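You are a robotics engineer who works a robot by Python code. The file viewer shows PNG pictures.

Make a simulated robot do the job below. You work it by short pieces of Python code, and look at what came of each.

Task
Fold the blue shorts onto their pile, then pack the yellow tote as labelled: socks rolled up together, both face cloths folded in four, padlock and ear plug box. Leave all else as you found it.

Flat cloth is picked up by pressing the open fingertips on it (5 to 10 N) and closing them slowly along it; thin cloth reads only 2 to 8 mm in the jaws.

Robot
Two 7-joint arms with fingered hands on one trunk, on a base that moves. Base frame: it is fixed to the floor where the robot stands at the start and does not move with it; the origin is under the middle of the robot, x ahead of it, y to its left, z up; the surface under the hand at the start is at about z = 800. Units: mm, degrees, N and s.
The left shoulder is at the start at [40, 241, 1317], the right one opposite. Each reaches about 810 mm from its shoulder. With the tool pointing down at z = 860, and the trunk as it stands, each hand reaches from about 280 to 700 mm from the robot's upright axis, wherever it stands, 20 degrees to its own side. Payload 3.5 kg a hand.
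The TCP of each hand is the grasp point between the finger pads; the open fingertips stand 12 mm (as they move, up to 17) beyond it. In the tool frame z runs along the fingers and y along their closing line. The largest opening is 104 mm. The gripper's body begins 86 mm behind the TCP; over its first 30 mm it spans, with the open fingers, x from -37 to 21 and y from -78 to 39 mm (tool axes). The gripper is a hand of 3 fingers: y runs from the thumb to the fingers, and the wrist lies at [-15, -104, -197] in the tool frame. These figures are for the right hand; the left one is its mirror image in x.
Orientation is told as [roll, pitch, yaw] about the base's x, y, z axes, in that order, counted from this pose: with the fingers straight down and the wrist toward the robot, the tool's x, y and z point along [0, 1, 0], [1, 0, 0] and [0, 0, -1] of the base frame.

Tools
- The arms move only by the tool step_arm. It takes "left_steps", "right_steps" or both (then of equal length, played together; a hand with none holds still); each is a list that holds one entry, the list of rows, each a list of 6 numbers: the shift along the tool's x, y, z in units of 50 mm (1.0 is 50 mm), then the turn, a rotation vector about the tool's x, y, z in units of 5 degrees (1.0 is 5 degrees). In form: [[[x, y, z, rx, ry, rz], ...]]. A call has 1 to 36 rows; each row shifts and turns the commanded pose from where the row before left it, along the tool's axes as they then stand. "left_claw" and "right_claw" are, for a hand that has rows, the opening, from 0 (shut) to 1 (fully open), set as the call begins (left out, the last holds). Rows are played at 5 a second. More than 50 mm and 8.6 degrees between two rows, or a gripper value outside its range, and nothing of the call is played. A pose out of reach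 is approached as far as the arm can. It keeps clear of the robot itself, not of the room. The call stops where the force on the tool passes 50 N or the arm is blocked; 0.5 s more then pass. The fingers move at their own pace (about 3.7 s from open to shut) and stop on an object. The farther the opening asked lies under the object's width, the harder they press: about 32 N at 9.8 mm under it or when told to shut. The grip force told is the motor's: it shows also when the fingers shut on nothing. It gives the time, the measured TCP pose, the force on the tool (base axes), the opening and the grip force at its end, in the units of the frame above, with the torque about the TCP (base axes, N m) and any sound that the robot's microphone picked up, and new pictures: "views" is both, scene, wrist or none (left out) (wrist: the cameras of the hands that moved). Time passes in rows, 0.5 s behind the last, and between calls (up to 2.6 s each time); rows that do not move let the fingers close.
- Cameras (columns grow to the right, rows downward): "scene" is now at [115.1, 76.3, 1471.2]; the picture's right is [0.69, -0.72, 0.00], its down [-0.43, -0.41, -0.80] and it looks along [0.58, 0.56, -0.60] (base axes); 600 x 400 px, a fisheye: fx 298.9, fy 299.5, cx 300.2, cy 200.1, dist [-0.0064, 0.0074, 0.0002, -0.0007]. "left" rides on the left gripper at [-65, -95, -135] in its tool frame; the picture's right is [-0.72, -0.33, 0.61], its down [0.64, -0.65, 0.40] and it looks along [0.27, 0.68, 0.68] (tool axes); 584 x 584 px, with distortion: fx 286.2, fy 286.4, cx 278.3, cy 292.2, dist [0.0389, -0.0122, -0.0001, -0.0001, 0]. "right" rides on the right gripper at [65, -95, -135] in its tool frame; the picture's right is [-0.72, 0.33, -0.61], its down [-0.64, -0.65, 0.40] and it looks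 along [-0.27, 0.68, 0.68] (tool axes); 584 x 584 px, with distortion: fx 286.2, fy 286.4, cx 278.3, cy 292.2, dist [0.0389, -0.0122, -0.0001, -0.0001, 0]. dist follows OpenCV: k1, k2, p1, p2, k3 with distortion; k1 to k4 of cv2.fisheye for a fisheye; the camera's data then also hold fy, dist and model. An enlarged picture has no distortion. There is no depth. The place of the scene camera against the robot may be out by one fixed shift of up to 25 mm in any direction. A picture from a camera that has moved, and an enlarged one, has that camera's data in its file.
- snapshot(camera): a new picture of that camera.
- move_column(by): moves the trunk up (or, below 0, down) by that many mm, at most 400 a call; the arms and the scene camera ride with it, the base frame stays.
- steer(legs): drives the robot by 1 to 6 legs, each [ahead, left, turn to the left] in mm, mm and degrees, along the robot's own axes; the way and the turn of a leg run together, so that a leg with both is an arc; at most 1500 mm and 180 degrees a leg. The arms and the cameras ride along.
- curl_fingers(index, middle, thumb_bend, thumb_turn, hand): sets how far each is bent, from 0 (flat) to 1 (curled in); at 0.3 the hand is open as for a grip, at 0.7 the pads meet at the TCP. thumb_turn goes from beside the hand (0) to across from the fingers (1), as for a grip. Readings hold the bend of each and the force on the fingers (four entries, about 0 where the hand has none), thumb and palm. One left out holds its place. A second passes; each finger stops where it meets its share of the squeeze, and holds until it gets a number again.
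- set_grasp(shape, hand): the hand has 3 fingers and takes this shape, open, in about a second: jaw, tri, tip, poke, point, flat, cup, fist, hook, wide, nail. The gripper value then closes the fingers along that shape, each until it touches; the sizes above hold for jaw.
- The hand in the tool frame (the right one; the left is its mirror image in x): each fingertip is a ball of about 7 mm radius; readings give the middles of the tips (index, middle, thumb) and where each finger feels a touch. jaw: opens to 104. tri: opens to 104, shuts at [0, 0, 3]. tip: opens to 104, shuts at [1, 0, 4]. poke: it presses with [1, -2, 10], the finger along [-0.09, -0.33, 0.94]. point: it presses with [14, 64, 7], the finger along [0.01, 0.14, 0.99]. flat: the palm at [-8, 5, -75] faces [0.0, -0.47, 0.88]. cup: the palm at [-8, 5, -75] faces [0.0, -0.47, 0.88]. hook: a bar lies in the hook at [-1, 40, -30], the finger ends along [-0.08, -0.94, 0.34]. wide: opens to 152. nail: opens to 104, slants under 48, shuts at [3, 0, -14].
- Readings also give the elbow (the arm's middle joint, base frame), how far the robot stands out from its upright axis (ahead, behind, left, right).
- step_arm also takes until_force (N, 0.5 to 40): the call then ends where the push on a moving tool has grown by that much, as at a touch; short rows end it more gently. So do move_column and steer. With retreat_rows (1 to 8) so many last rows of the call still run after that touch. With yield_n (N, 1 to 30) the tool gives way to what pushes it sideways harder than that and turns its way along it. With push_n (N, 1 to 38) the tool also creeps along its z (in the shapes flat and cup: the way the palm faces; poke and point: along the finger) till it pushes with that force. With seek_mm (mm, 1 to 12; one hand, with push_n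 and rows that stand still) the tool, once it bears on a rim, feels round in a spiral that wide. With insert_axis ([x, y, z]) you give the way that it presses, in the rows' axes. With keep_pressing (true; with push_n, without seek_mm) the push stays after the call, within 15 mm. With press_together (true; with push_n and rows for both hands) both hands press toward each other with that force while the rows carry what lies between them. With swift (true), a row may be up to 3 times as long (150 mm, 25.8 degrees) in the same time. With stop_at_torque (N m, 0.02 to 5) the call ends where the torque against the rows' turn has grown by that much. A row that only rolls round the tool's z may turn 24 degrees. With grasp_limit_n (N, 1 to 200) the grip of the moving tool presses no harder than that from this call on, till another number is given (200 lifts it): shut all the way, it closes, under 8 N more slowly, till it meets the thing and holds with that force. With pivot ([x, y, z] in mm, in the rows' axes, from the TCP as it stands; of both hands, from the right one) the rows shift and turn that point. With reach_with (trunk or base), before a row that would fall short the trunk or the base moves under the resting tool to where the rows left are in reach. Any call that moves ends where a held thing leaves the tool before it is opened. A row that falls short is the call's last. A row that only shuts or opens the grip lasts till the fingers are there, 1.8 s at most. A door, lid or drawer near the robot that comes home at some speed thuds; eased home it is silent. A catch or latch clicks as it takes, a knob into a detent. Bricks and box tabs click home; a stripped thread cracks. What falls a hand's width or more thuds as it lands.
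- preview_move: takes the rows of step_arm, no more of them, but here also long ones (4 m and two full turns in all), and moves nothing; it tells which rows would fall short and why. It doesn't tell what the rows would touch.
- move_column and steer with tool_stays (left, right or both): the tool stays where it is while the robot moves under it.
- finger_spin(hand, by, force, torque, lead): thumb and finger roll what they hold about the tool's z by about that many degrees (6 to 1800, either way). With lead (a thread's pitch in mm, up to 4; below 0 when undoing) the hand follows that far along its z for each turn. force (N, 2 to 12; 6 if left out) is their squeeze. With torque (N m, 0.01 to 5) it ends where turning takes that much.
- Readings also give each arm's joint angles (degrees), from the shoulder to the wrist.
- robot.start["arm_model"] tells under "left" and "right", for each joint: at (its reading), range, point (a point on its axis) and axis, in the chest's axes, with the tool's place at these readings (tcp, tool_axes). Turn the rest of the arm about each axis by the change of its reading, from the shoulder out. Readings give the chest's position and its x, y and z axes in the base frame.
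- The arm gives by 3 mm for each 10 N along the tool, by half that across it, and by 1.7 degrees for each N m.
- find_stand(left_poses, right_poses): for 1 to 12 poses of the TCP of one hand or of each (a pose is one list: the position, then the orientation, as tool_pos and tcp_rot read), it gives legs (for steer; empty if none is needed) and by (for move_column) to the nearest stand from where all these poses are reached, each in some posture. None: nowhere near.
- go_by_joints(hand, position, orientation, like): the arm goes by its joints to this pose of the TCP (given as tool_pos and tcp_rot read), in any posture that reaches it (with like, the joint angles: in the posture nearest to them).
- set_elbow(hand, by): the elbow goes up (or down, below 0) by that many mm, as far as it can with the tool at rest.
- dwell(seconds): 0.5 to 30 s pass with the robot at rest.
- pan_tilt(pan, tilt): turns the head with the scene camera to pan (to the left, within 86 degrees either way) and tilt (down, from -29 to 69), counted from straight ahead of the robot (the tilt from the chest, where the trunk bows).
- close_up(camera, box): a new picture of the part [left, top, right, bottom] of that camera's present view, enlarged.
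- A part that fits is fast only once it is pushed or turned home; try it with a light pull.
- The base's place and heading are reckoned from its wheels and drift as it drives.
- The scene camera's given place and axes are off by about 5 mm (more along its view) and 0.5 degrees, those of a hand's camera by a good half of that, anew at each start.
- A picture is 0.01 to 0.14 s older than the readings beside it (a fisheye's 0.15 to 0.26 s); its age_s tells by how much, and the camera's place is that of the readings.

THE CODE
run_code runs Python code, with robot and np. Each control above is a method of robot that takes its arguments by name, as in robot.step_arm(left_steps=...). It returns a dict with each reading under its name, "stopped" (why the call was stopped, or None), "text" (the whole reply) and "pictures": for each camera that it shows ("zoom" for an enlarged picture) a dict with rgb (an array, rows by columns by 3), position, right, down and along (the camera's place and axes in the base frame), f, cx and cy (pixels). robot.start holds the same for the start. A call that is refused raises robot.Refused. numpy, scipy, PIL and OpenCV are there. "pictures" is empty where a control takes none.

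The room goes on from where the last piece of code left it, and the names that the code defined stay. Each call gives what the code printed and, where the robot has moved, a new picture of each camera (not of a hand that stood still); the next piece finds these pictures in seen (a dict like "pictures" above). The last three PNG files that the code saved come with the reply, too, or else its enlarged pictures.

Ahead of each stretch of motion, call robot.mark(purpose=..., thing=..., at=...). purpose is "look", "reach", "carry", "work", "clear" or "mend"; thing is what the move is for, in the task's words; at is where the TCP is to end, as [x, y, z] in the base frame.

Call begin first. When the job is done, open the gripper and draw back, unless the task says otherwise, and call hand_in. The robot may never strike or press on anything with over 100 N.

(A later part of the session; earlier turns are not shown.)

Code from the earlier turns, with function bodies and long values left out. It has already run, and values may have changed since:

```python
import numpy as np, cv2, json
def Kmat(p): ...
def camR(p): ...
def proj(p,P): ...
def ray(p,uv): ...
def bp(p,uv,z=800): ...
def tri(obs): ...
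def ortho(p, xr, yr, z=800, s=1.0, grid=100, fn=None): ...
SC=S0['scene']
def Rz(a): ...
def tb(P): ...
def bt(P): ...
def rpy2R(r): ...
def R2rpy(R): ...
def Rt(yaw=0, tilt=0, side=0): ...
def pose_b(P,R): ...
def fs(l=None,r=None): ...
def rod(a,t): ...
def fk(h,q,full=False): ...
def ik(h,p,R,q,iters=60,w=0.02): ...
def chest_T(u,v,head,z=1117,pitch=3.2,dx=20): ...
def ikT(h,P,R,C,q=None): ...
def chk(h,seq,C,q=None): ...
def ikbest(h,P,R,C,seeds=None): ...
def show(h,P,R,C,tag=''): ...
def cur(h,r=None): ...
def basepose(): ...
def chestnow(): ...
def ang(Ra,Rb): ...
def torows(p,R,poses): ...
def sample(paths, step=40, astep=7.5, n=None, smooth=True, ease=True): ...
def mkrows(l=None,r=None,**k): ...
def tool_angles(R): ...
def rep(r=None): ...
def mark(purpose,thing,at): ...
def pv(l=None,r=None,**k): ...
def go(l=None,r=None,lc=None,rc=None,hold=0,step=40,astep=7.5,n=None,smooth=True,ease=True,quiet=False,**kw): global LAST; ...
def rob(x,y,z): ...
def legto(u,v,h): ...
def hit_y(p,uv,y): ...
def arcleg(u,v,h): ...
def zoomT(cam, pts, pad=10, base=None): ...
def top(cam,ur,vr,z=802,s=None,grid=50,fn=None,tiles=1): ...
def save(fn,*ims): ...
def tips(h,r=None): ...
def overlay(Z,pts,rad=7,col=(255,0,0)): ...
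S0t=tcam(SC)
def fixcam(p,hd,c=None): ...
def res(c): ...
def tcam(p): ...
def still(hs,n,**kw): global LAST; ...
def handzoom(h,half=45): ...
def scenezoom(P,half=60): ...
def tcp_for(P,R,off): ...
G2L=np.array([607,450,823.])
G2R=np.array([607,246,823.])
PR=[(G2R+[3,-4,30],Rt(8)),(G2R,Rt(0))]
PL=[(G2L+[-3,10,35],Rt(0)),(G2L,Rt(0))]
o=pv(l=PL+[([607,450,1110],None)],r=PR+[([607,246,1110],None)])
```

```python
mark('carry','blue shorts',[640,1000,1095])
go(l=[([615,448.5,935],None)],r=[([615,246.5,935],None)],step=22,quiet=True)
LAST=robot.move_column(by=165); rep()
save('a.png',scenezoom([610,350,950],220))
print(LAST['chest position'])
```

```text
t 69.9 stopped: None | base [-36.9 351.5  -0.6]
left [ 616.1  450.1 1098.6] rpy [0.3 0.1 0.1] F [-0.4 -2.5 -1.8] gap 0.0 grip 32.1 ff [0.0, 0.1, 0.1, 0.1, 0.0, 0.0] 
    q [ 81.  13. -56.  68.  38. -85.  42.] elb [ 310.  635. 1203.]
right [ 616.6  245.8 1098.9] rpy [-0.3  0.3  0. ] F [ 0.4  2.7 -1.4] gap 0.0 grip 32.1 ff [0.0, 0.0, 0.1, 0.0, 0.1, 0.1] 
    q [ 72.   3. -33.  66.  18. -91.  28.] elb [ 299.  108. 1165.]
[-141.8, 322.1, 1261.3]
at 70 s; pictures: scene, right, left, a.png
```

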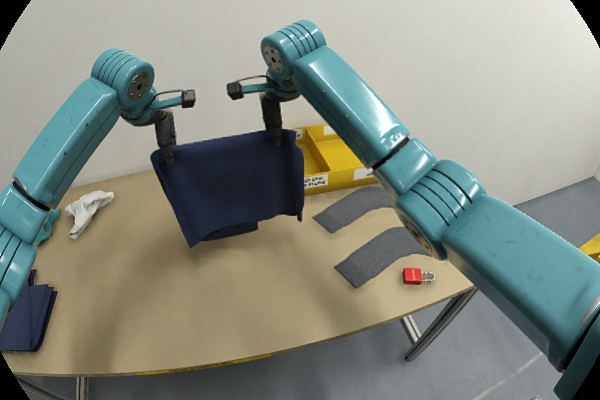

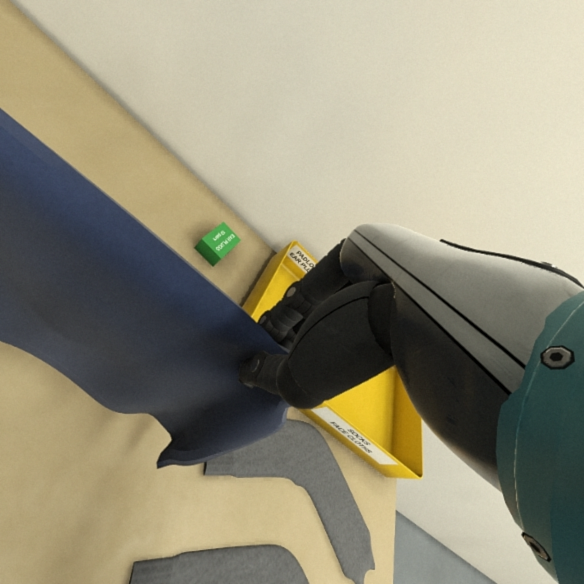

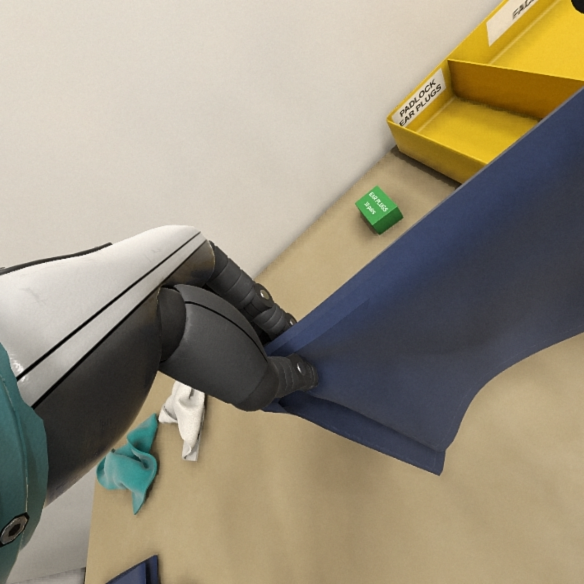

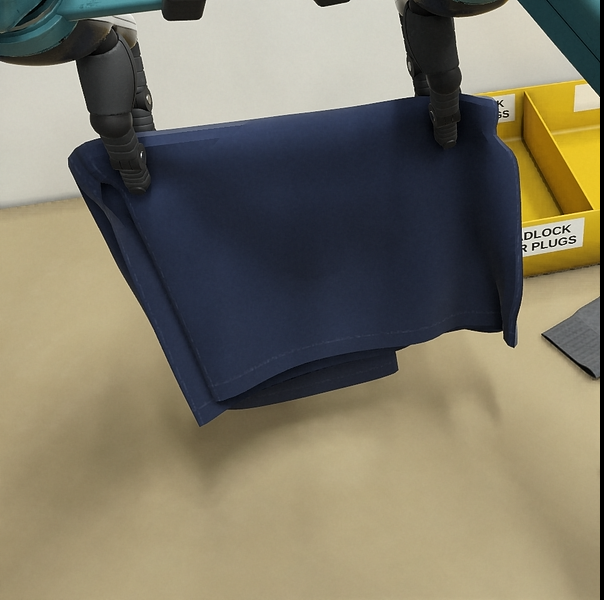

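```python
mark('carry','blue shorts',[620,1000,1098])
LAST=robot.steer(legs=[arcleg(-25,1100,0)]); rep()
LAST=robot.pan_tilt(pan=0,tilt=48)
save('a.png',top('scene',(280,800),(800,1350),s=1.5,tiles=2,z=820))
save('b.png',scenezoom([610,1100,930],230))
```

```text
t 80.0 stopped: stopped in leg 1: the robot was blocked (base on something outside, left, 0.13 m up); the commanded pose is now the measured one | base [-22.9 992.4   0. ]
left [ 627.7 1102.8 1098.5] rpy [0.4 0.4 0.8] F [-0.6 -1.4 -1.3] gap 0.0 grip 32.6 ff [0.0, 0.0, 0.1, 0.0, 0.0, 0.0] 
    q [ 81.  13. -56.  67.  38. -85.  42.] elb [ 320. 1283. 1204.]
right [ 630.2  899.6 1098.5] rpy [-0.3  0.3  0.6] F [ 0.2  2.  -1.4] gap 0.0 grip 32.0 ff [0.0, 0.1, 0.0, 0.1, 0.0, 0.0] 
    q [ 72.   3. -33.  66.  18. -91.  28.] elb [ 315.  757. 1165.]
['stops so far: 1']
at 82 s; pictures: scene, right, left, a.png, b.png
```

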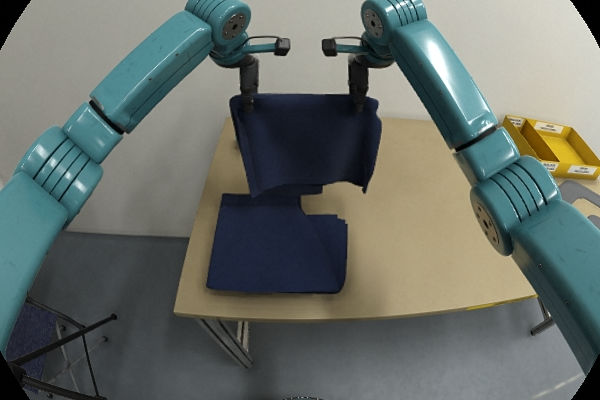

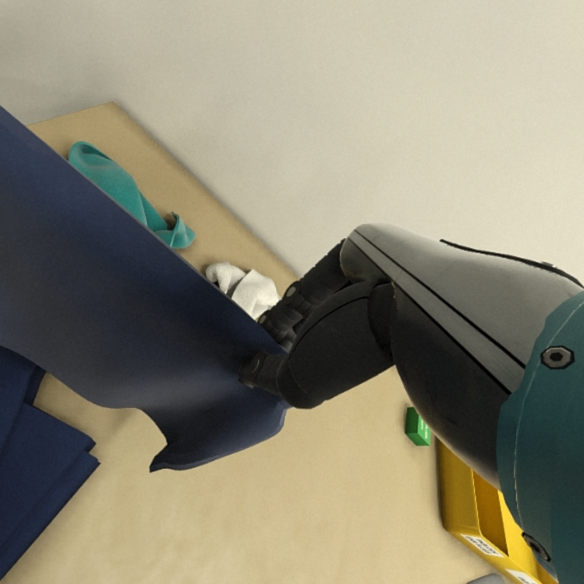

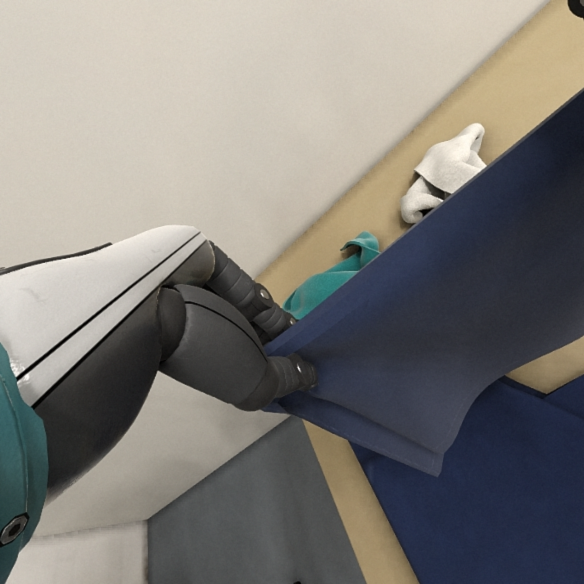

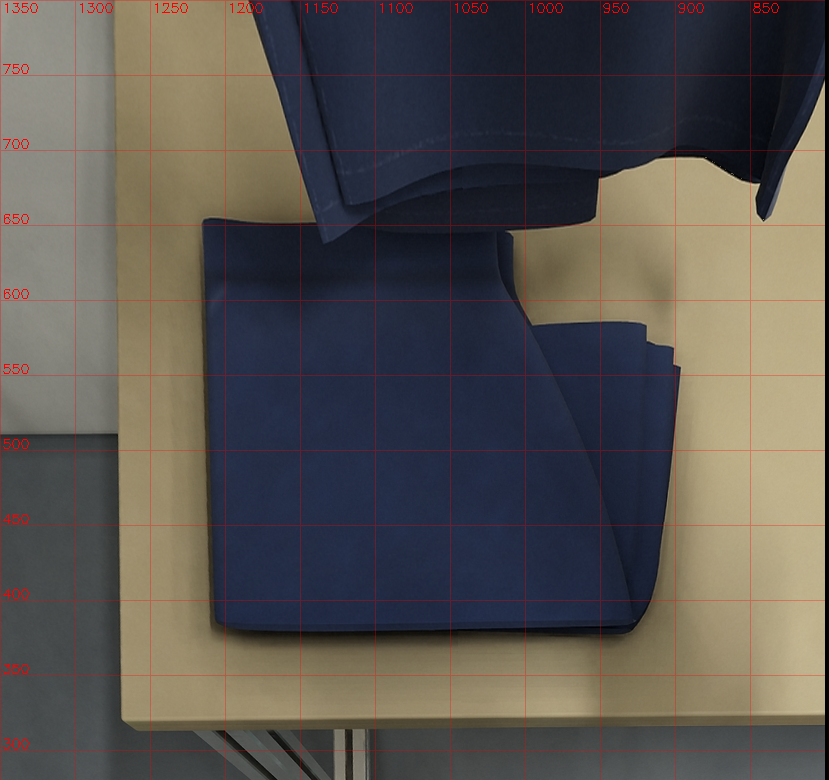

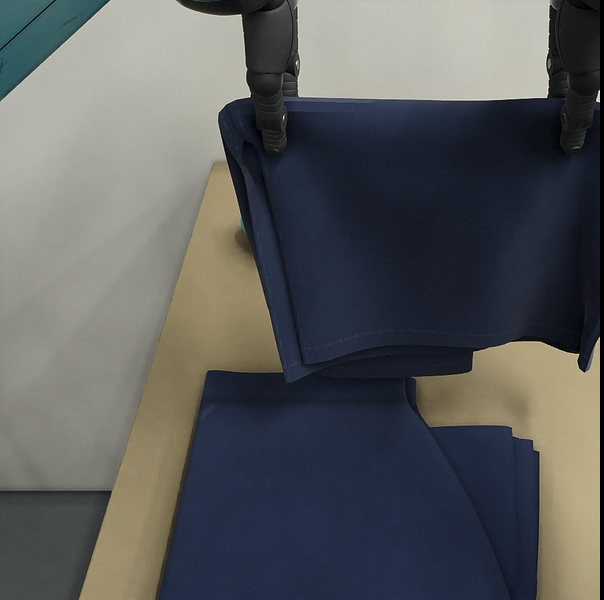

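```python
W=[([655,1135,1085],0),([660,1138,1062],2),([620,1140,1030],8),([545,1158,968],18),([470,1168,900],28),([408,1169,851],35)]
PL=[(p,Rt(0,t)) for p,t in W]; PR=[(np.array(p)-[0,203,0],Rt(0,t)) for p,t in W]
o=pv(l=PL,r=PR)
if 'short' not in o['text']:
    mark('carry','blue shorts',PR[-1][0])
    go(l=PL[:4],r=PR[:4],step=20)
    save('a.png',scenezoom([560,1060,880],230))
```

```text
12 rows: every row is in reach
left fingertips at the last pose, as now bent (base frame): [[-72.0, 1231.0, 848.0], [-78.0, 1247.0, 849.0], [-88.0, 1230.0, 839.0]]
right fingertips at the last pose, as now bent (base frame): [[2.0, 1056.0, 848.0], [10.0, 1040.0, 848.0], [-10.0, 1043.0, 838.0]]
t 85.2 stopped: None | base [-23.  992.8   0. ]
left [ 544.3 1158.   968.5] rpy [  0.1 -18.   -0.1] F [-0.7 -1.7 -1.9] gap 0.0 grip 32.1 ff [0.1, 0.0, 0.0, 0.1, 0.0, 0.1] 
    q [ 51.  37. -60. 108.  10. -72.  63.] elb [ 221. 1399. 1092.]
right [544.4 955.  968.7] rpy [  0.  -18.3  -0.1] F [ 0.   0.  -0.4] gap 0.0 grip 31.8 ff [0.0, 0.0, 0.0, 0.0, 0.0, 0.0] 
    q [ 46.  12. -54.  98.  -5. -80.  56.] elb [ 236.  716. 1044.]
["left joints allow a turn about the tool's z of: [210.0, -120.0]", "right joints allow a turn about the tool's z of: [110.0, -150.0]", 'stops so far: 1']
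at 85 s; pictures: scene, right, left, a.png
```

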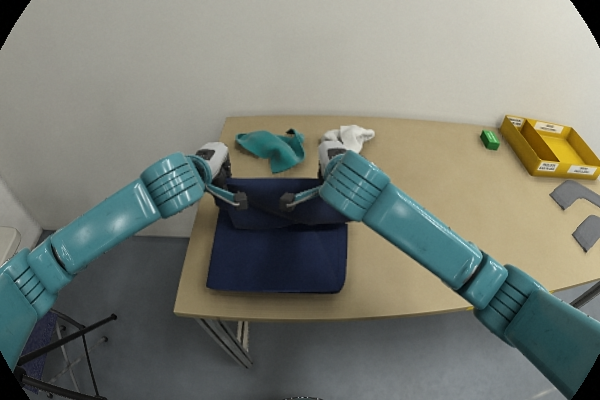

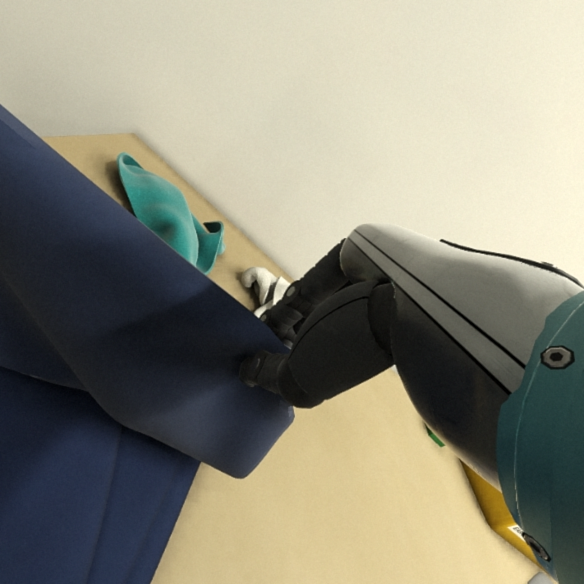

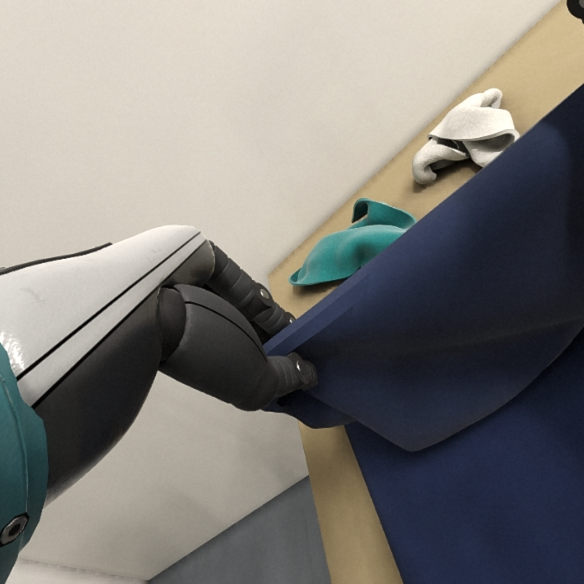

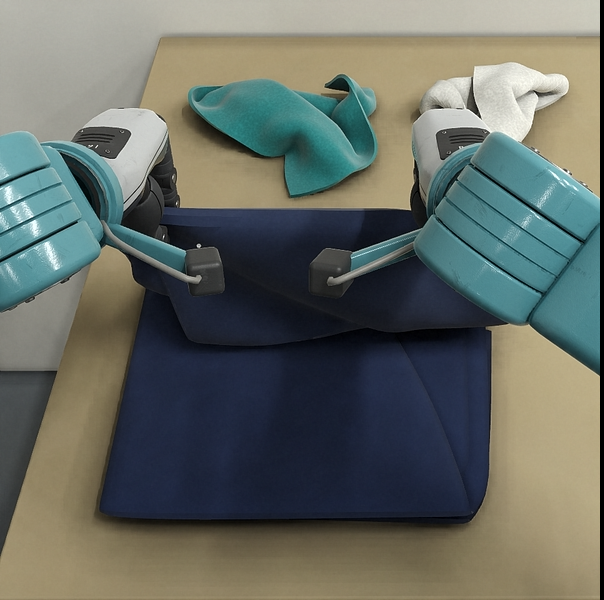

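```python
W=[([480,1166,925],26),([430,1169,880],33),([408,1169,853],35)]
PL=[(p,Rt(0,t)) for p,t in W]; PR=[(np.array(p)-[0,203,0],Rt(0,t)) for p,t in W]
go(l=PL,r=PR,step=18)
save('a.png',scenezoom([530,1060,840],200))
save('b.png',top('scene',(280,800),(800,1350),s=1.5,tiles=2,z=830))
```

```text
t 88.4 stopped: None | base [-22.8 992.8   0. ]
left [ 409.1 1168.5  855.5] rpy [ -0.3 -35.3   0.1] F [ 1.7 -1.1  2.6] gap 0.0 grip 32.7 ff [0.0, 0.0, 0.1, 0.1, 0.0, 0.1] 
    q [ 19.  44. -69. 115. -47. -65.  94.] elb [  93. 1426. 1033.]
right [408.2 966.1 855.8] rpy [ -0.  -35.1  -0. ] F [ 1.4 -1.1  6.1] gap 0.0 grip 31.8 ff [0.0, 0.0, 0.0, 0.0, 0.1, 0.0] 
    q [ 22.  19. -74. 104. -50. -75.  84.] elb [121. 687. 981.]
["left joints allow a turn about the tool's z of: [110.0, -120.0]", "right joints allow a turn about the tool's z of: [50.0, -130.0]", 'stops so far: 1']
at 88 s; pictures: scene, right, left, a.png, b.png
```

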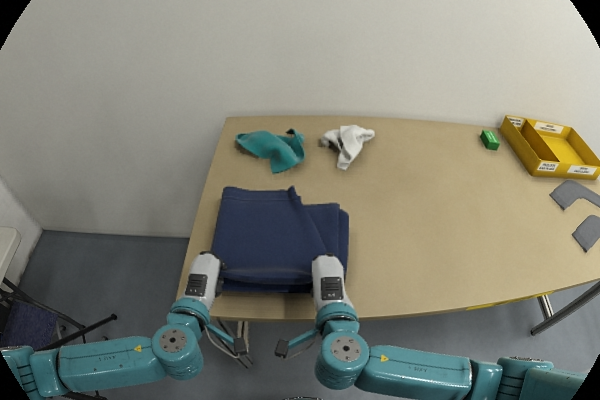

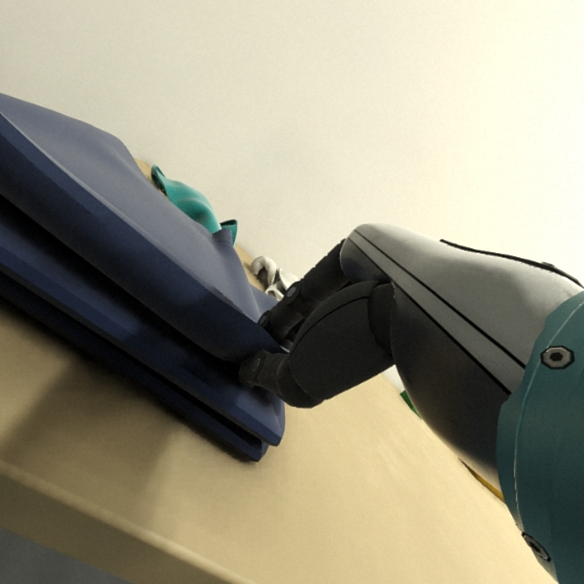

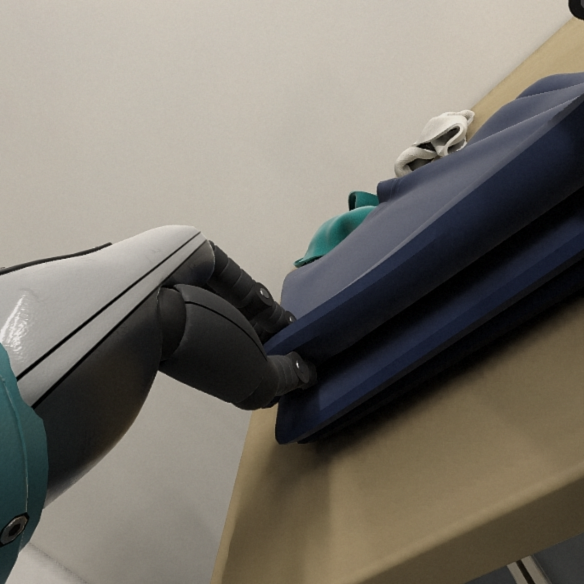

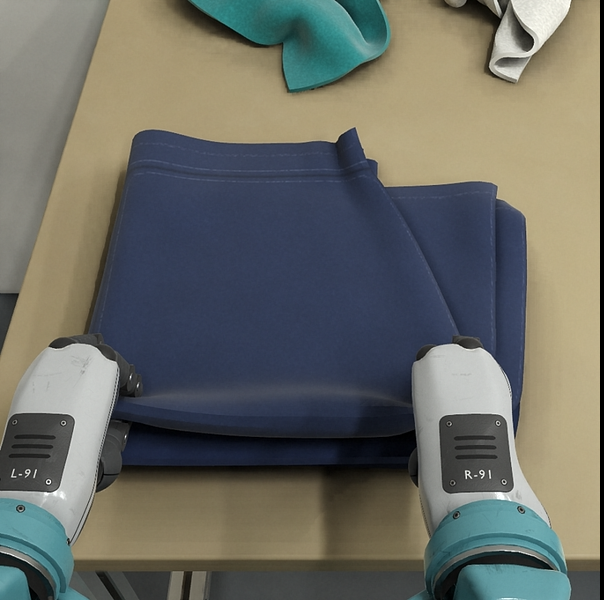

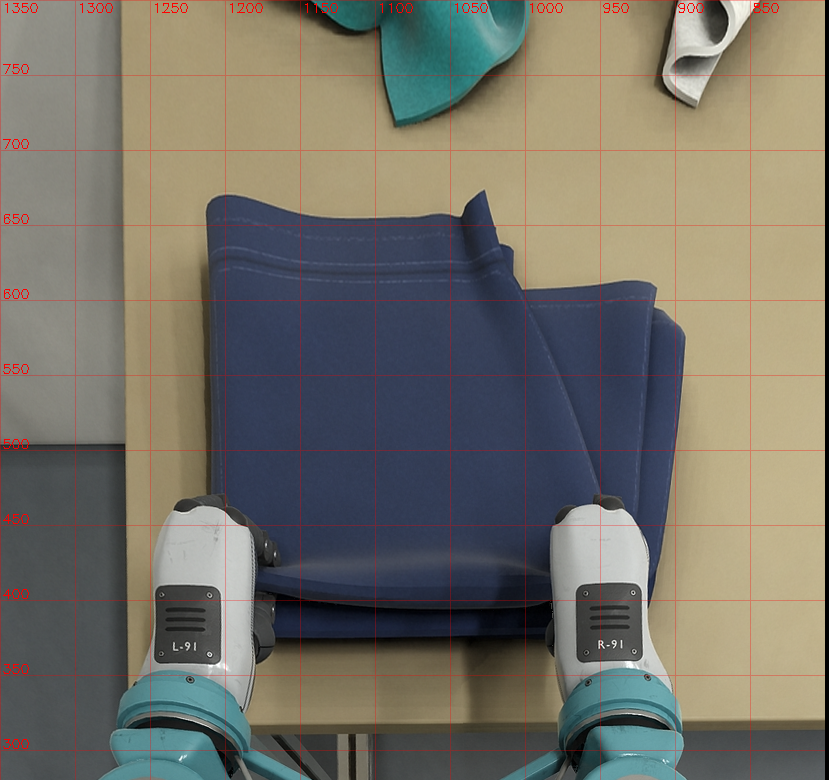

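```python
mark('clear','blue shorts',[340,966,880])
W=[([406,1169,861],35)]
PL=[(p,Rt(0,t)) for p,t in W]; PR=[(np.array(p)-[0,203,0],Rt(0,t)) for p,t in W]
go(l=PL,r=PR,lc=0.24,rc=0.24,n=4,quiet=True)
W=[([375,1169,862],30),([345,1169,872],22),([340,1160,930],12)]
PL=[(p,Rt(0,t)) for p,t in W]; PR=[(np.array(p)-[0,203,0],Rt(0,t)) for p,t in W]
o=pv(l=PL,r=PR)
go(l=PL,r=PR,step=20)
save('a.png',scenezoom([530,1060,840],200))
save('b.png',top('scene',(280,800),(800,1350),s=1.5,tiles=2,z=840))
```

```text
4 rows: every row is in reach
left fingertips at the last pose, as now bent (base frame): [[-116.0, 1203.0, 930.0], [-122.0, 1219.0, 930.0], [-155.0, 1193.0, 923.0]]
right fingertips at the last pose, as now bent (base frame): [[-41.0, 1027.0, 931.0], [-35.0, 1012.0, 931.0], [-76.0, 1006.0, 923.0]]
t 91.9 stopped: None | base [-23.  992.8   0. ]
left [ 339.1 1160.2  930.3] rpy [  0.3 -12.1  -0.2] F [-0.3 -0.7 -1. ] gap 27.2 grip 0.0 ff [0.0, 0.0, 0.1, 0.0, 0.0, 0.1] 
    q [ 27.  47. -64. 143.  -7. -90.  72.] elb [ 122. 1441. 1057.]
right [339.4 957.5 930.1] rpy [  0.2 -12.    0.2] F [-0.1  0.3 -0.2] gap 26.0 grip 0.0 ff [0.0, 0.0, 0.1, 0.0, 0.0, 0.0] 
    q [  23.   16.  -64.  130.  -22. -101.   59.] elb [129. 697. 981.]
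["left joints allow a turn about the tool's z of: [310.0, -60.0]", "right joints allow a turn about the tool's z of: [30.0, -300.0]", 'stops so far: 1']
at 92 s; pictures: scene, right, left, a.png, b.png
```

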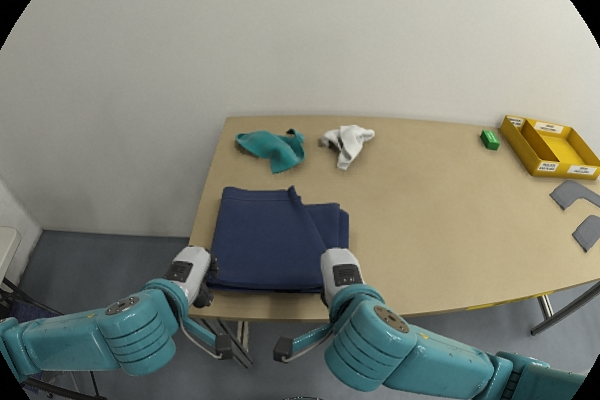

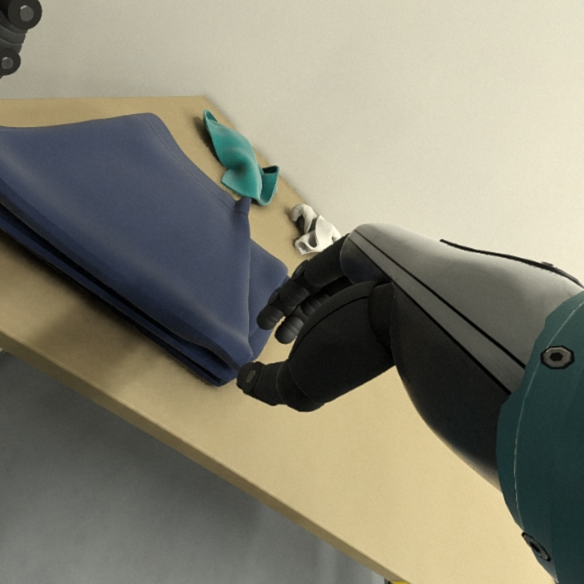

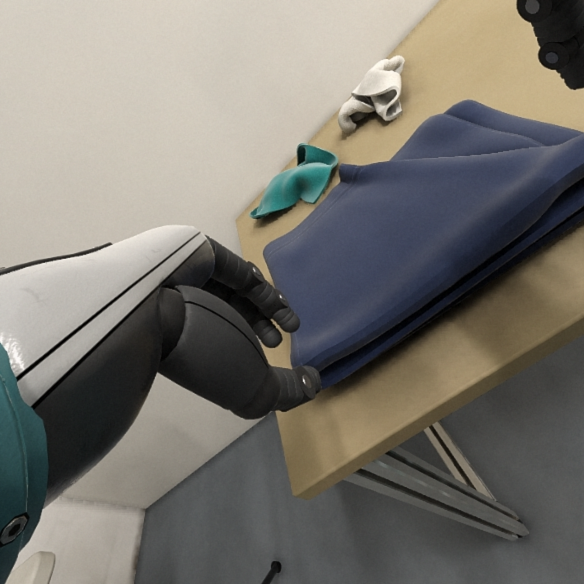

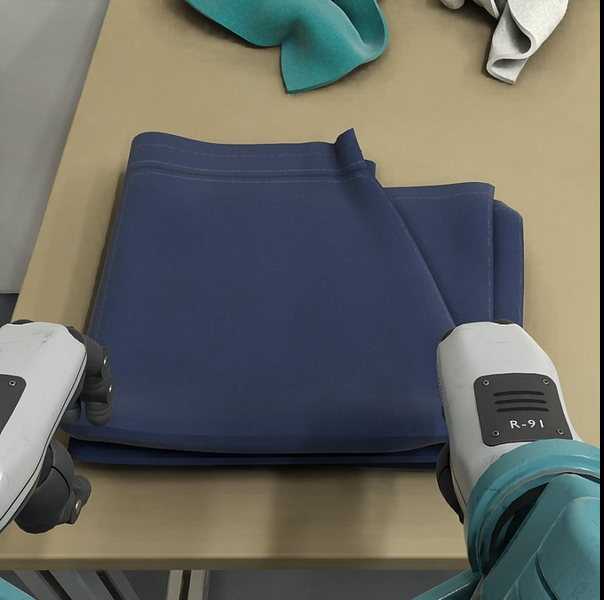

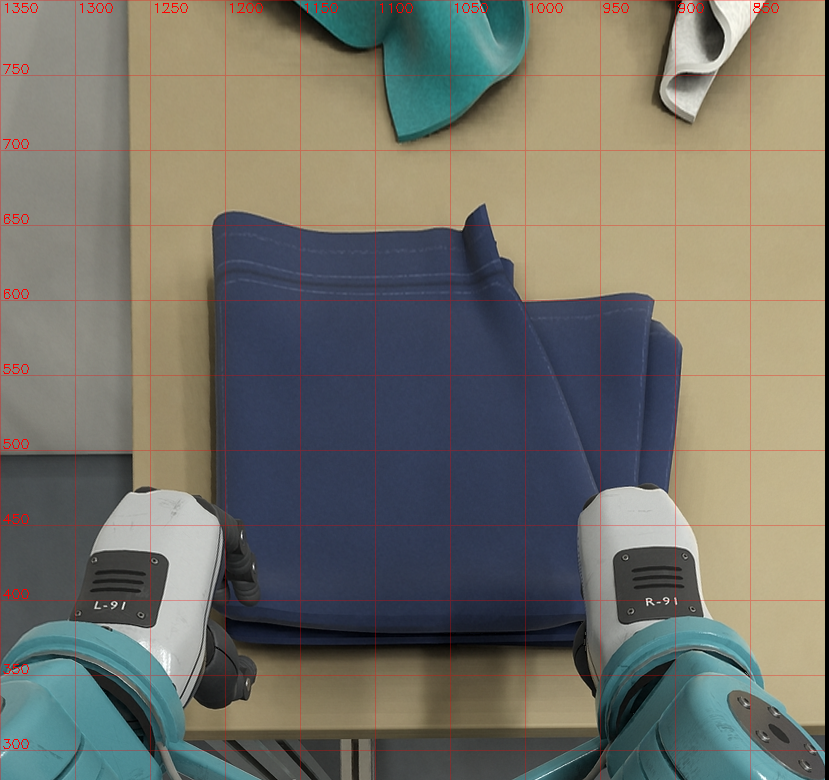

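```python
S=robot.snapshot(camera='scene')['pictures']['scene']; St=tcam(S)
r=robot.close_up(camera='scene',box=[0,210,190,400]); Zf=r['pictures']['zoom']
a0=cv2.resize(SC['rgb'][140:290,0:100],None,fx=4,fy=4,interpolation=cv2.INTER_CUBIC)
save('a.png',Zf['rgb'],a0)
print('foot',bp(St,[[115,317],[97,397]],15),'board',bp(St,[[20,233],[0,228],[3,270]],850))
S0c=fixcam(S0t,-23.); print('board at start',bp(S0c,[[27,187],[0,168],[0,210]],850))
save('b.png',scenezoom([860,1130,810],130),scenezoom([860,870,810],130))
save('c.png',top('scene',(700,1080),(720,1300),s=2,tiles=2,z=810))
SAVED_cloth=dict(teal=zoomT('scene',[[720,1000,800],[1000,1280,830]]),white=zoomT('scene',[[720,740,800],[1000,1000,830]]))
```

```text
foot [[ 515.5 1996.7   15. ]
 [  66.5 1996.6   15. ]] board [[ 465.4 1873.1  850. ]
 [ 475.3 2016.8  850. ]
 [ 331.2 1866.   850. ]]
board at start [[ 478.6 1724.8  850. ]
 [ 483.6 2424.4  850. ]
 [ 273.9 1704.4  850. ]]
at 92 s; pictures: a.png, b.png, c.png
```

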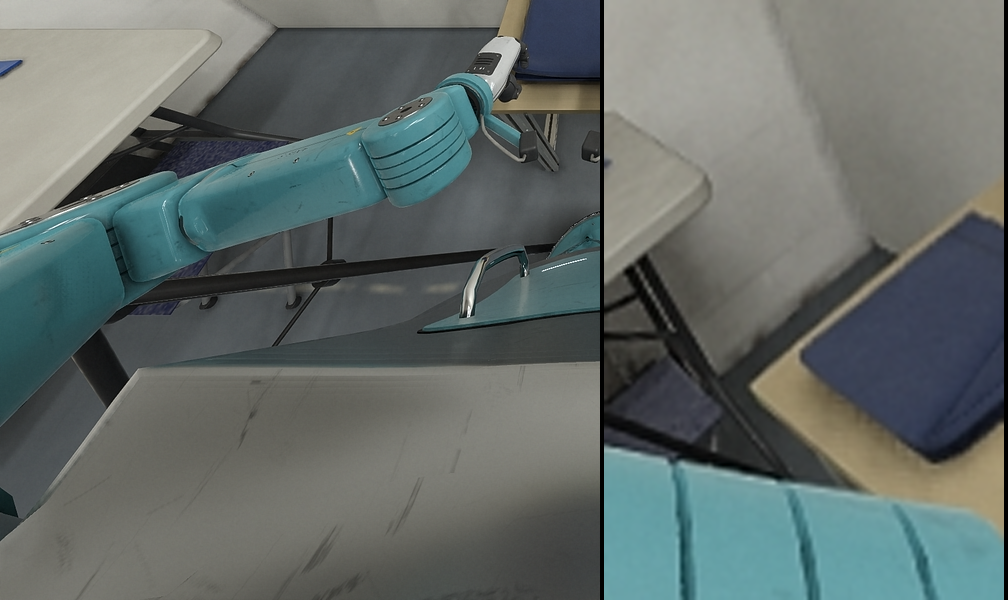

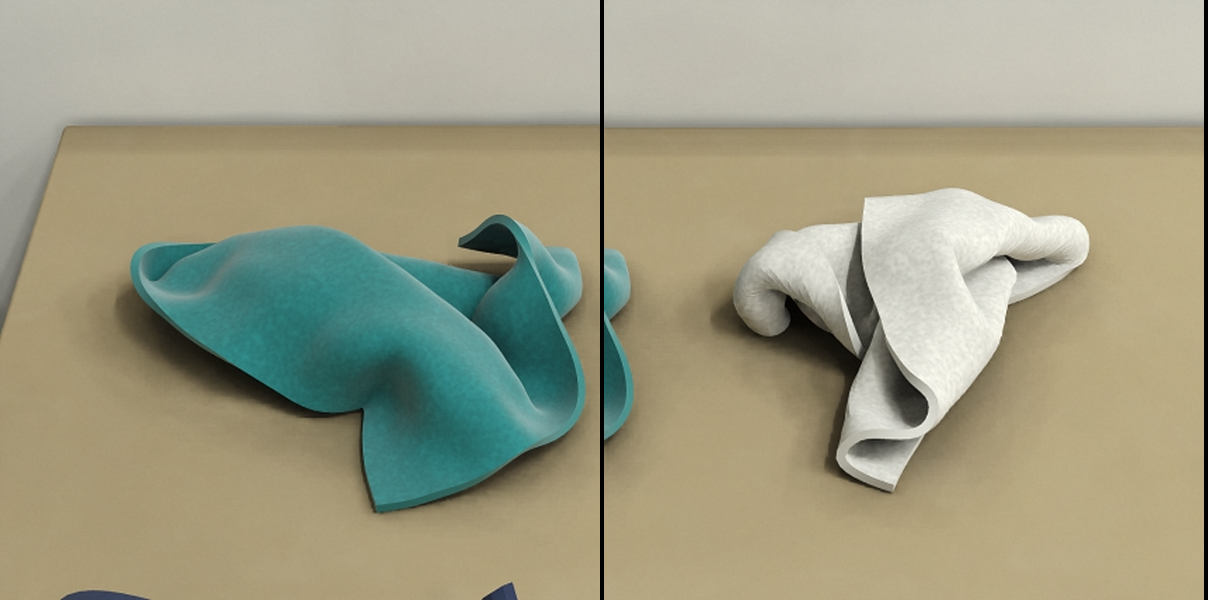

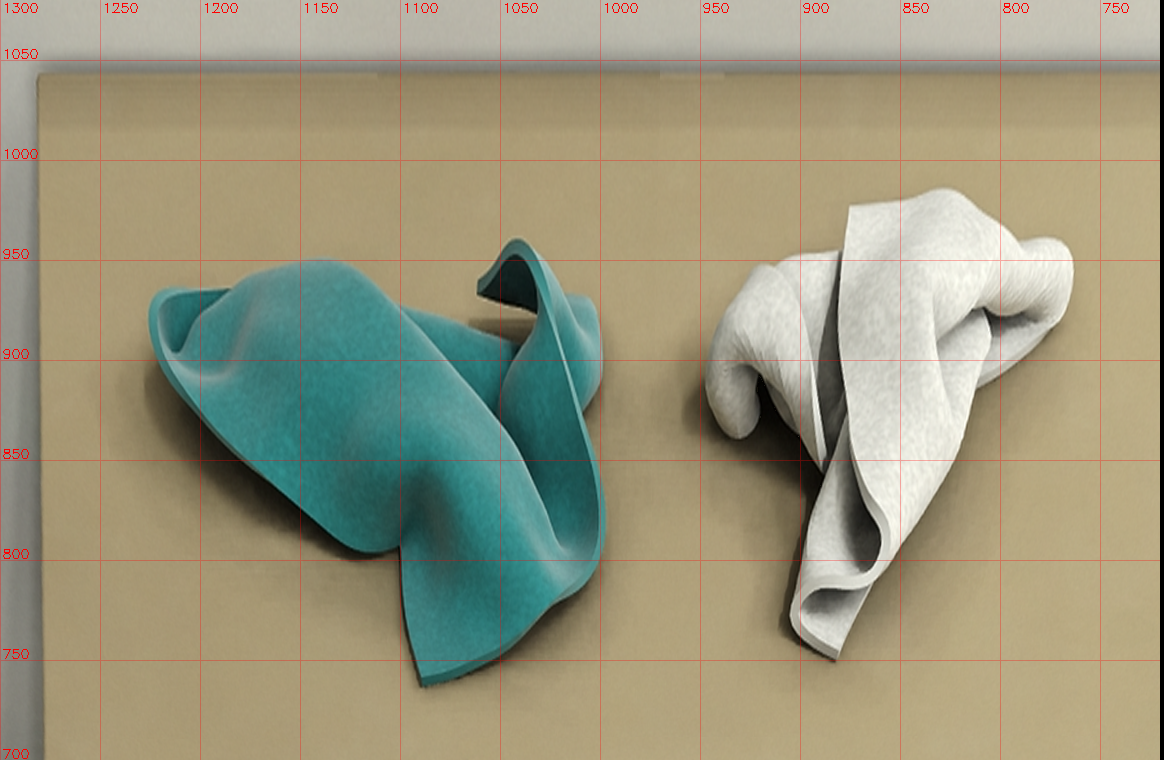

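```python
Zf=tcam(Zf); print('bar',bp(Zf,[[550,248],[330,272],[150,293]],100))
Zs=zoomT('scene',[[590,990,840],[660,1070,865]],pad=3); Zl=zoomT('left',[[590,990,840],[660,1070,865]],pad=8); Zr=zoomT('right',[[590,990,840],[660,1070,865]],pad=8)
save('a.png',Zs['rgb'],Zl['rgb'],Zr['rgb'])
```

```text
bar [[ 116.3 1209.8  100. ]
 [  52.  1910.6  100. ]
 [  -0.  2443.8  100. ]]
at 92 s; pictures: a.png
```

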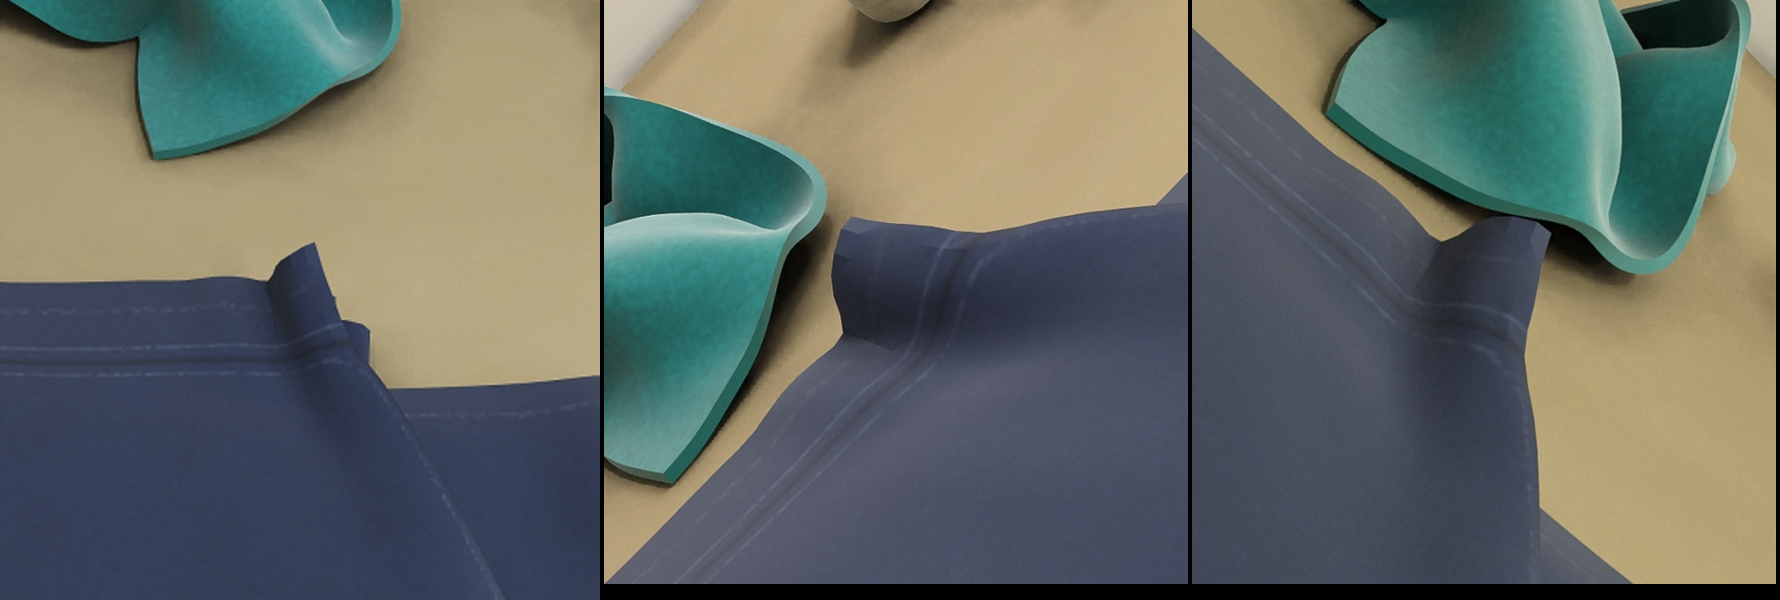

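```python
print(tri([(Zs,[314,243]),(Zl,[247,217]),(Zr,[355,228])]))
print(tri([(Zs,[268,282]),(Zl,[240,335]),(Zr,[249,242])]))
```

```text
(array([ 636.2, 1025.7,  866.6]), [1.1, 2.7, 2.4])
(array([ 637.8, 1040.9,  846.8]), [1.0, 2.4, 1.7])
at 92 s; pictures: none, as the robot has not moved
```

```python
mark('reach','socks',[350,-80,930])
LAST=robot.steer(legs=[arcleg(-5,-30,0)]); rep()
save('a.png',top('scene',(280,1100),(-350,400),s=1.3,tiles=2,z=803))
```

```text
t 97.6 stopped: None | base [ -6.4 -42.9   0.9]
left [357.4 127.4 930. ] rpy [  0.3 -12.2   0.6] F [-0.5 -0.4 -0.6] gap 27.2 grip 0.1 ff [0.1, 0.1, 0.0, 0.1, 0.0, 0.0] 
    q [ 27.  47. -64. 143.  -7. -90.  72.] elb [ 137.  406. 1057.]
right [360.3 -75.6 930. ] rpy [  0.2 -12.    0.9] F [0.2 0.4 0.2] gap 26.0 grip 0.1 ff [0.0, 0.0, 0.0, 0.0, 0.0, 0.0] 
    q [  23.   16.  -64.  130.  -22. -101.   59.] elb [ 153. -338.  981.]
['stops so far: 1']
at 98 s; pictures: scene, right, left, a.png
```

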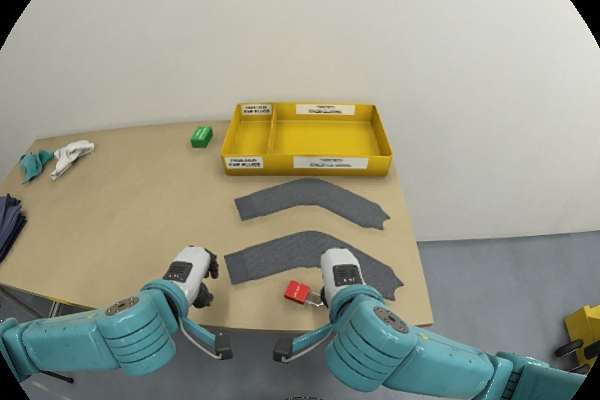

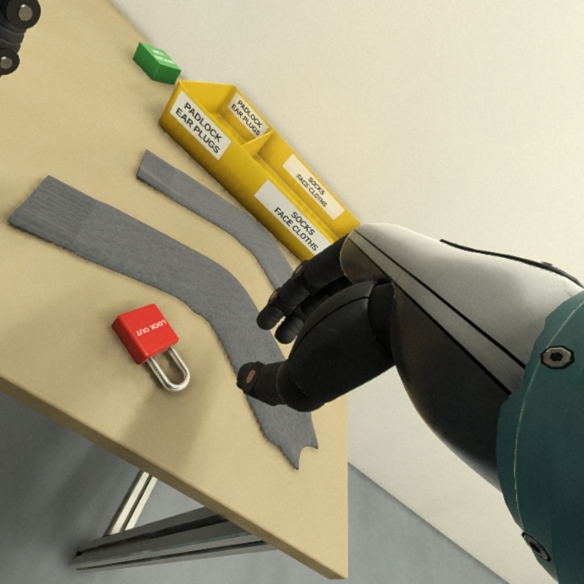

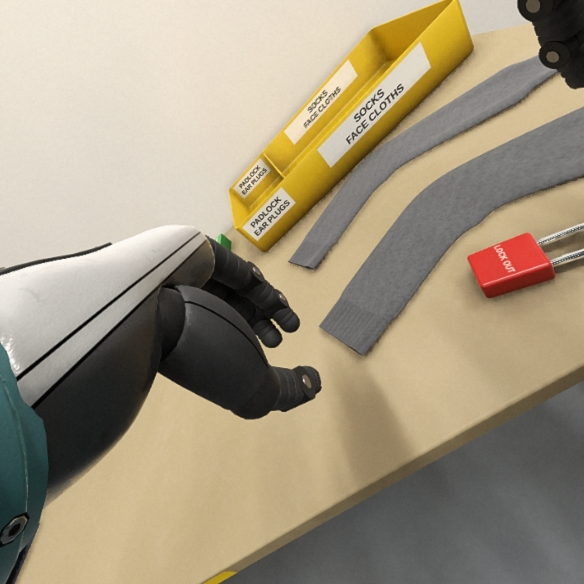

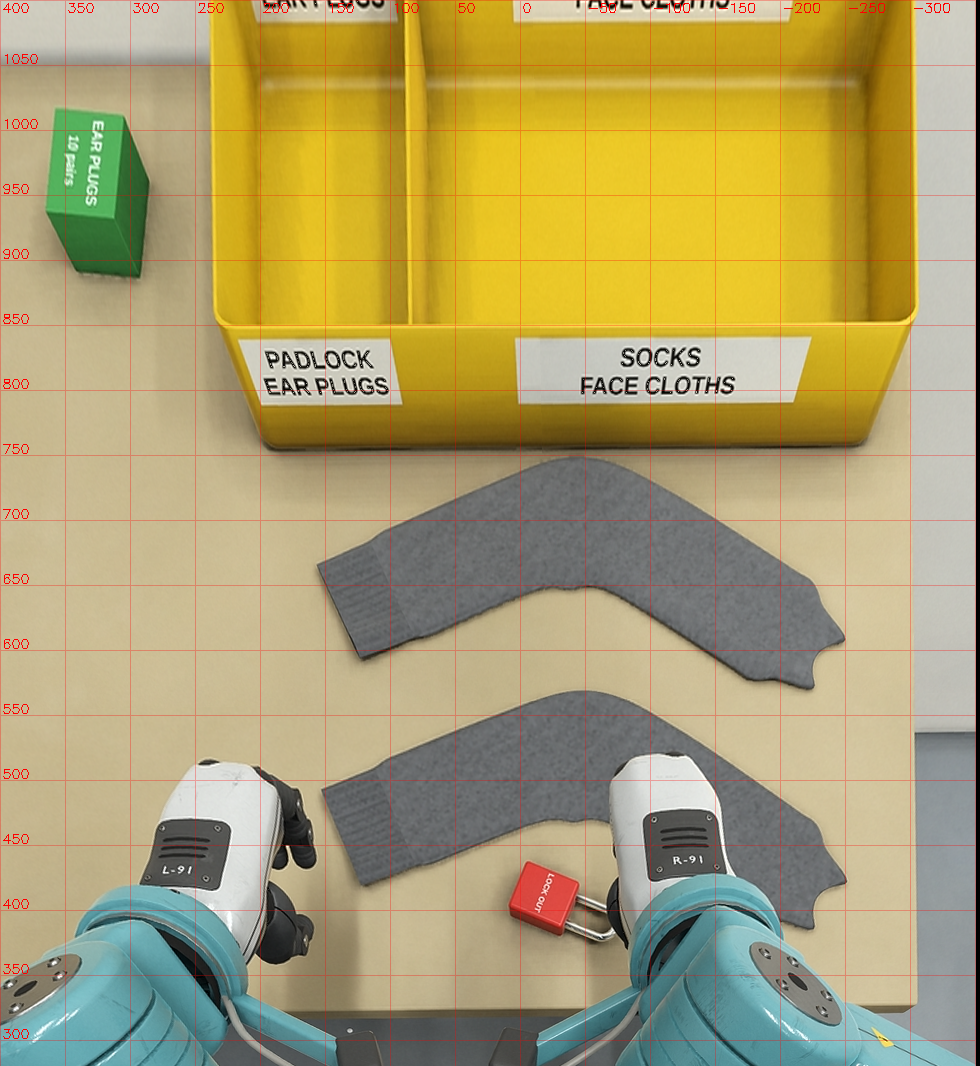

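```python
save('a.png',top('right',(350,780),(-300,200),s=1.5,z=803),top('left',(350,780),(-300,200),s=1.5,z=803))
for ub in (-6,-60):
  C=chest_T(ub,-43,0.9,1097,13.3,83); print('--',ub)
  def sq(h,seq,C,q=None):
    q=LAST[h+'_joint angles'] if q is None else q
    for P,R in seq:
        q,ep,er,pts=ikT(h,P,R,C,q); print(h,np.round(P),'err %.0f %.0f'%(ep,er),np.round(q),'elb',np.round(pts[3]),'wr',np.round(pts[5]))
    return q
  sq('left',[([500,110,900],Rt(-30)),([646,103,815],Rt(-66)),([473,100,820],Rt(-66))],C)
  sq('right',[([500,-150,900],Rt(30)),([615,-200,815],Rt(57)),([430,-200,820],Rt(57)),([430,-200,825],Rt(57,45)),([450,-170,835],Rt(57,0)),([470,-140,835],Rt(57,-30)),([470,-140,835],Rt(57,-60)),([470,-140,835],Rt(70,0)),([510,-30,835],Rt(100,45)),([510,-30,835],Rt(100,0)),([500,50,835],Rt(110,-30)),([500,50,835],Rt(110,-60))],C)
```

```text
-- -6
left [500 110 900] err 0 0 [ 81.  49. -62. 124.  60. -77.  38.] elb [ 293.  415. 1021.] wr [ 417.  175. 1097.]
left [646 103 815] err 0 0 [ 80.  25. -58.  60.  85. -68. -43.] elb [358. 307. 994.] wr [ 617.  205. 1012.]
left [473 100 820] err 0 0 [ 67.  50. -60. 115.  76. -64. -10.] elb [270. 417. 979.] wr [ 444.  202. 1017.]
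right [ 500 -150  900] err 0 0 [ 81.  43. -63. 124.  56. -82.  44.] elb [ 327. -467. 1014.] wr [ 417. -215. 1097.]
right [ 615 -200  815] err 0 0 [ 75.  38. -60.  81.  79. -63. -22.] elb [ 334. -442.  985.] wr [ 571. -296. 1012.]
right [ 430 -200  820] err 0 0 [ 62.  61. -59. 131.  67. -60.   8.] elb [ 238. -533.  994.] wr [ 386. -296. 1017.]
right [ 430 -200  825] err 0 0 [ 44.  78. -71. 125.  43.  17.  13.] elb [ 159. -570. 1020.] wr [ 327. -387.  891.]
right [ 450 -170  835] err 0 0 [ 81.  57. -77. 127.  68. -56.  15.] elb [ 281. -516. 1027.] wr [ 406. -266. 1032.]
right [ 470 -140  835] err 0 0 [ 98.  29. -90. 101.  83. -82.  16.] elb [ 378. -399. 1067.] wr [ 487. -141. 1058.]
right [ 470 -140  835] err 0 0 [ 106.    5. -109.   70.  102.  -96.    6.] elb [ 403. -277. 1099.] wr [ 547.  -49. 1024.]
right [ 470 -140  835] err 0 0 [ 83.  49. -77. 116.  79. -57.  -4.] elb [ 311. -487. 1022.] wr [ 448. -243. 1032.]
right [510 -30 835] err 0 0 [ 52.  16. -34.  73. 112. -75. -78.] elb [ 305. -347.  879.] wr [ 562. -238.  901.]
right [510 -30 835] err 0 0 [ 80.  19. -66.  83.  90. -74. -43.] elb [ 375. -350.  985.] wr [ 543. -130. 1032.]
right [500  50 835] err 0 0 [ 97. -12. -88.  57.  88. -84. -41.] elb [ 387. -188. 1063.] wr [ 511.   63. 1058.]
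right [500  50 835] err 109 11 [  93.  -23.  -90.   31.   65. -102.  -45.] elb [ 360. -134. 1046.] wr [ 542.   77. 1013.]
-- -60
left [500 110 900] err 0 0 [ 81.  44. -61. 110.  61. -75.  30.] elb [ 259.  392. 1018.] wr [ 417.  175. 1097.]
left [646 103 815] err 1 0 [ 92.   4. -48.  11.  82. -70. -69.] elb [ 339.  202. 1051.] wr [ 616.  204. 1012.]
left [473 100 820] err 0 0 [ 66.  41. -53. 101.  77. -70. -20.] elb [239. 383. 959.] wr [ 444.  202. 1017.]
right [ 500 -150  900] err 0 0 [ 79.  38. -59. 111.  56. -80.  34.] elb [ 286. -444. 1004.] wr [ 417. -215. 1097.]
right [ 615 -200  815] err 0 0 [ 79.  27. -55.  60.  79. -66. -35.] elb [ 309. -393.  990.] wr [ 571. -296. 1012.]
right [ 430 -200  820] err 0 0 [ 64.  54. -57. 118.  71. -63.  -1.] elb [ 210. -511.  980.] wr [ 386. -296. 1017.]
right [ 430 -200  825] err 0 0 [ 10.  42.  -8. 115. 104. -38. -62.] elb [  64. -480.  863.] wr [ 326. -387.  891.]
right [ 450 -170  835] err 0 0 [ 64.  45. -52. 114.  68. -70.   0.] elb [ 237. -477.  961.] wr [ 406. -266. 1032.]
right [ 470 -140  835] err 0 0 [ 96.  24. -86.  86.  83. -84.   5.] elb [ 333. -375. 1059.] wr [ 487. -141. 1058.]
right [ 470 -140  835] err 0 0 [ 103.   -3. -107.   46.   99. -100.   -8.] elb [ 345. -234. 1080.] wr [ 547.  -49. 1024.]
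right [ 470 -140  835] err 0 0 [ 82.  43. -73. 102.  84. -59. -14.] elb [ 276. -463. 1013.] wr [ 448. -243. 1032.]
right [510 -30 835] err 0 0 [ 63.   9. -32.  49. 111. -83. -87.] elb [ 292. -309.  917.] wr [ 562. -238.  901.]
right [510 -30 835] err 0 0 [ 83.  11. -63.  64.  92. -78. -55.] elb [ 333. -312.  999.] wr [ 543. -130. 1032.]
right [500  50 835] err 12 1 [ 98. -23. -85.  24.  88. -85. -62.] elb [ 309. -134. 1070.] wr [ 518.   53. 1057.]
right [500  50 835] err 155 15 [ 94. -23. -87.  16.  60. -97. -55.] elb [ 307. -134. 1051.] wr [ 536.   23. 1015.]
at 98 s; pictures: a.png
```

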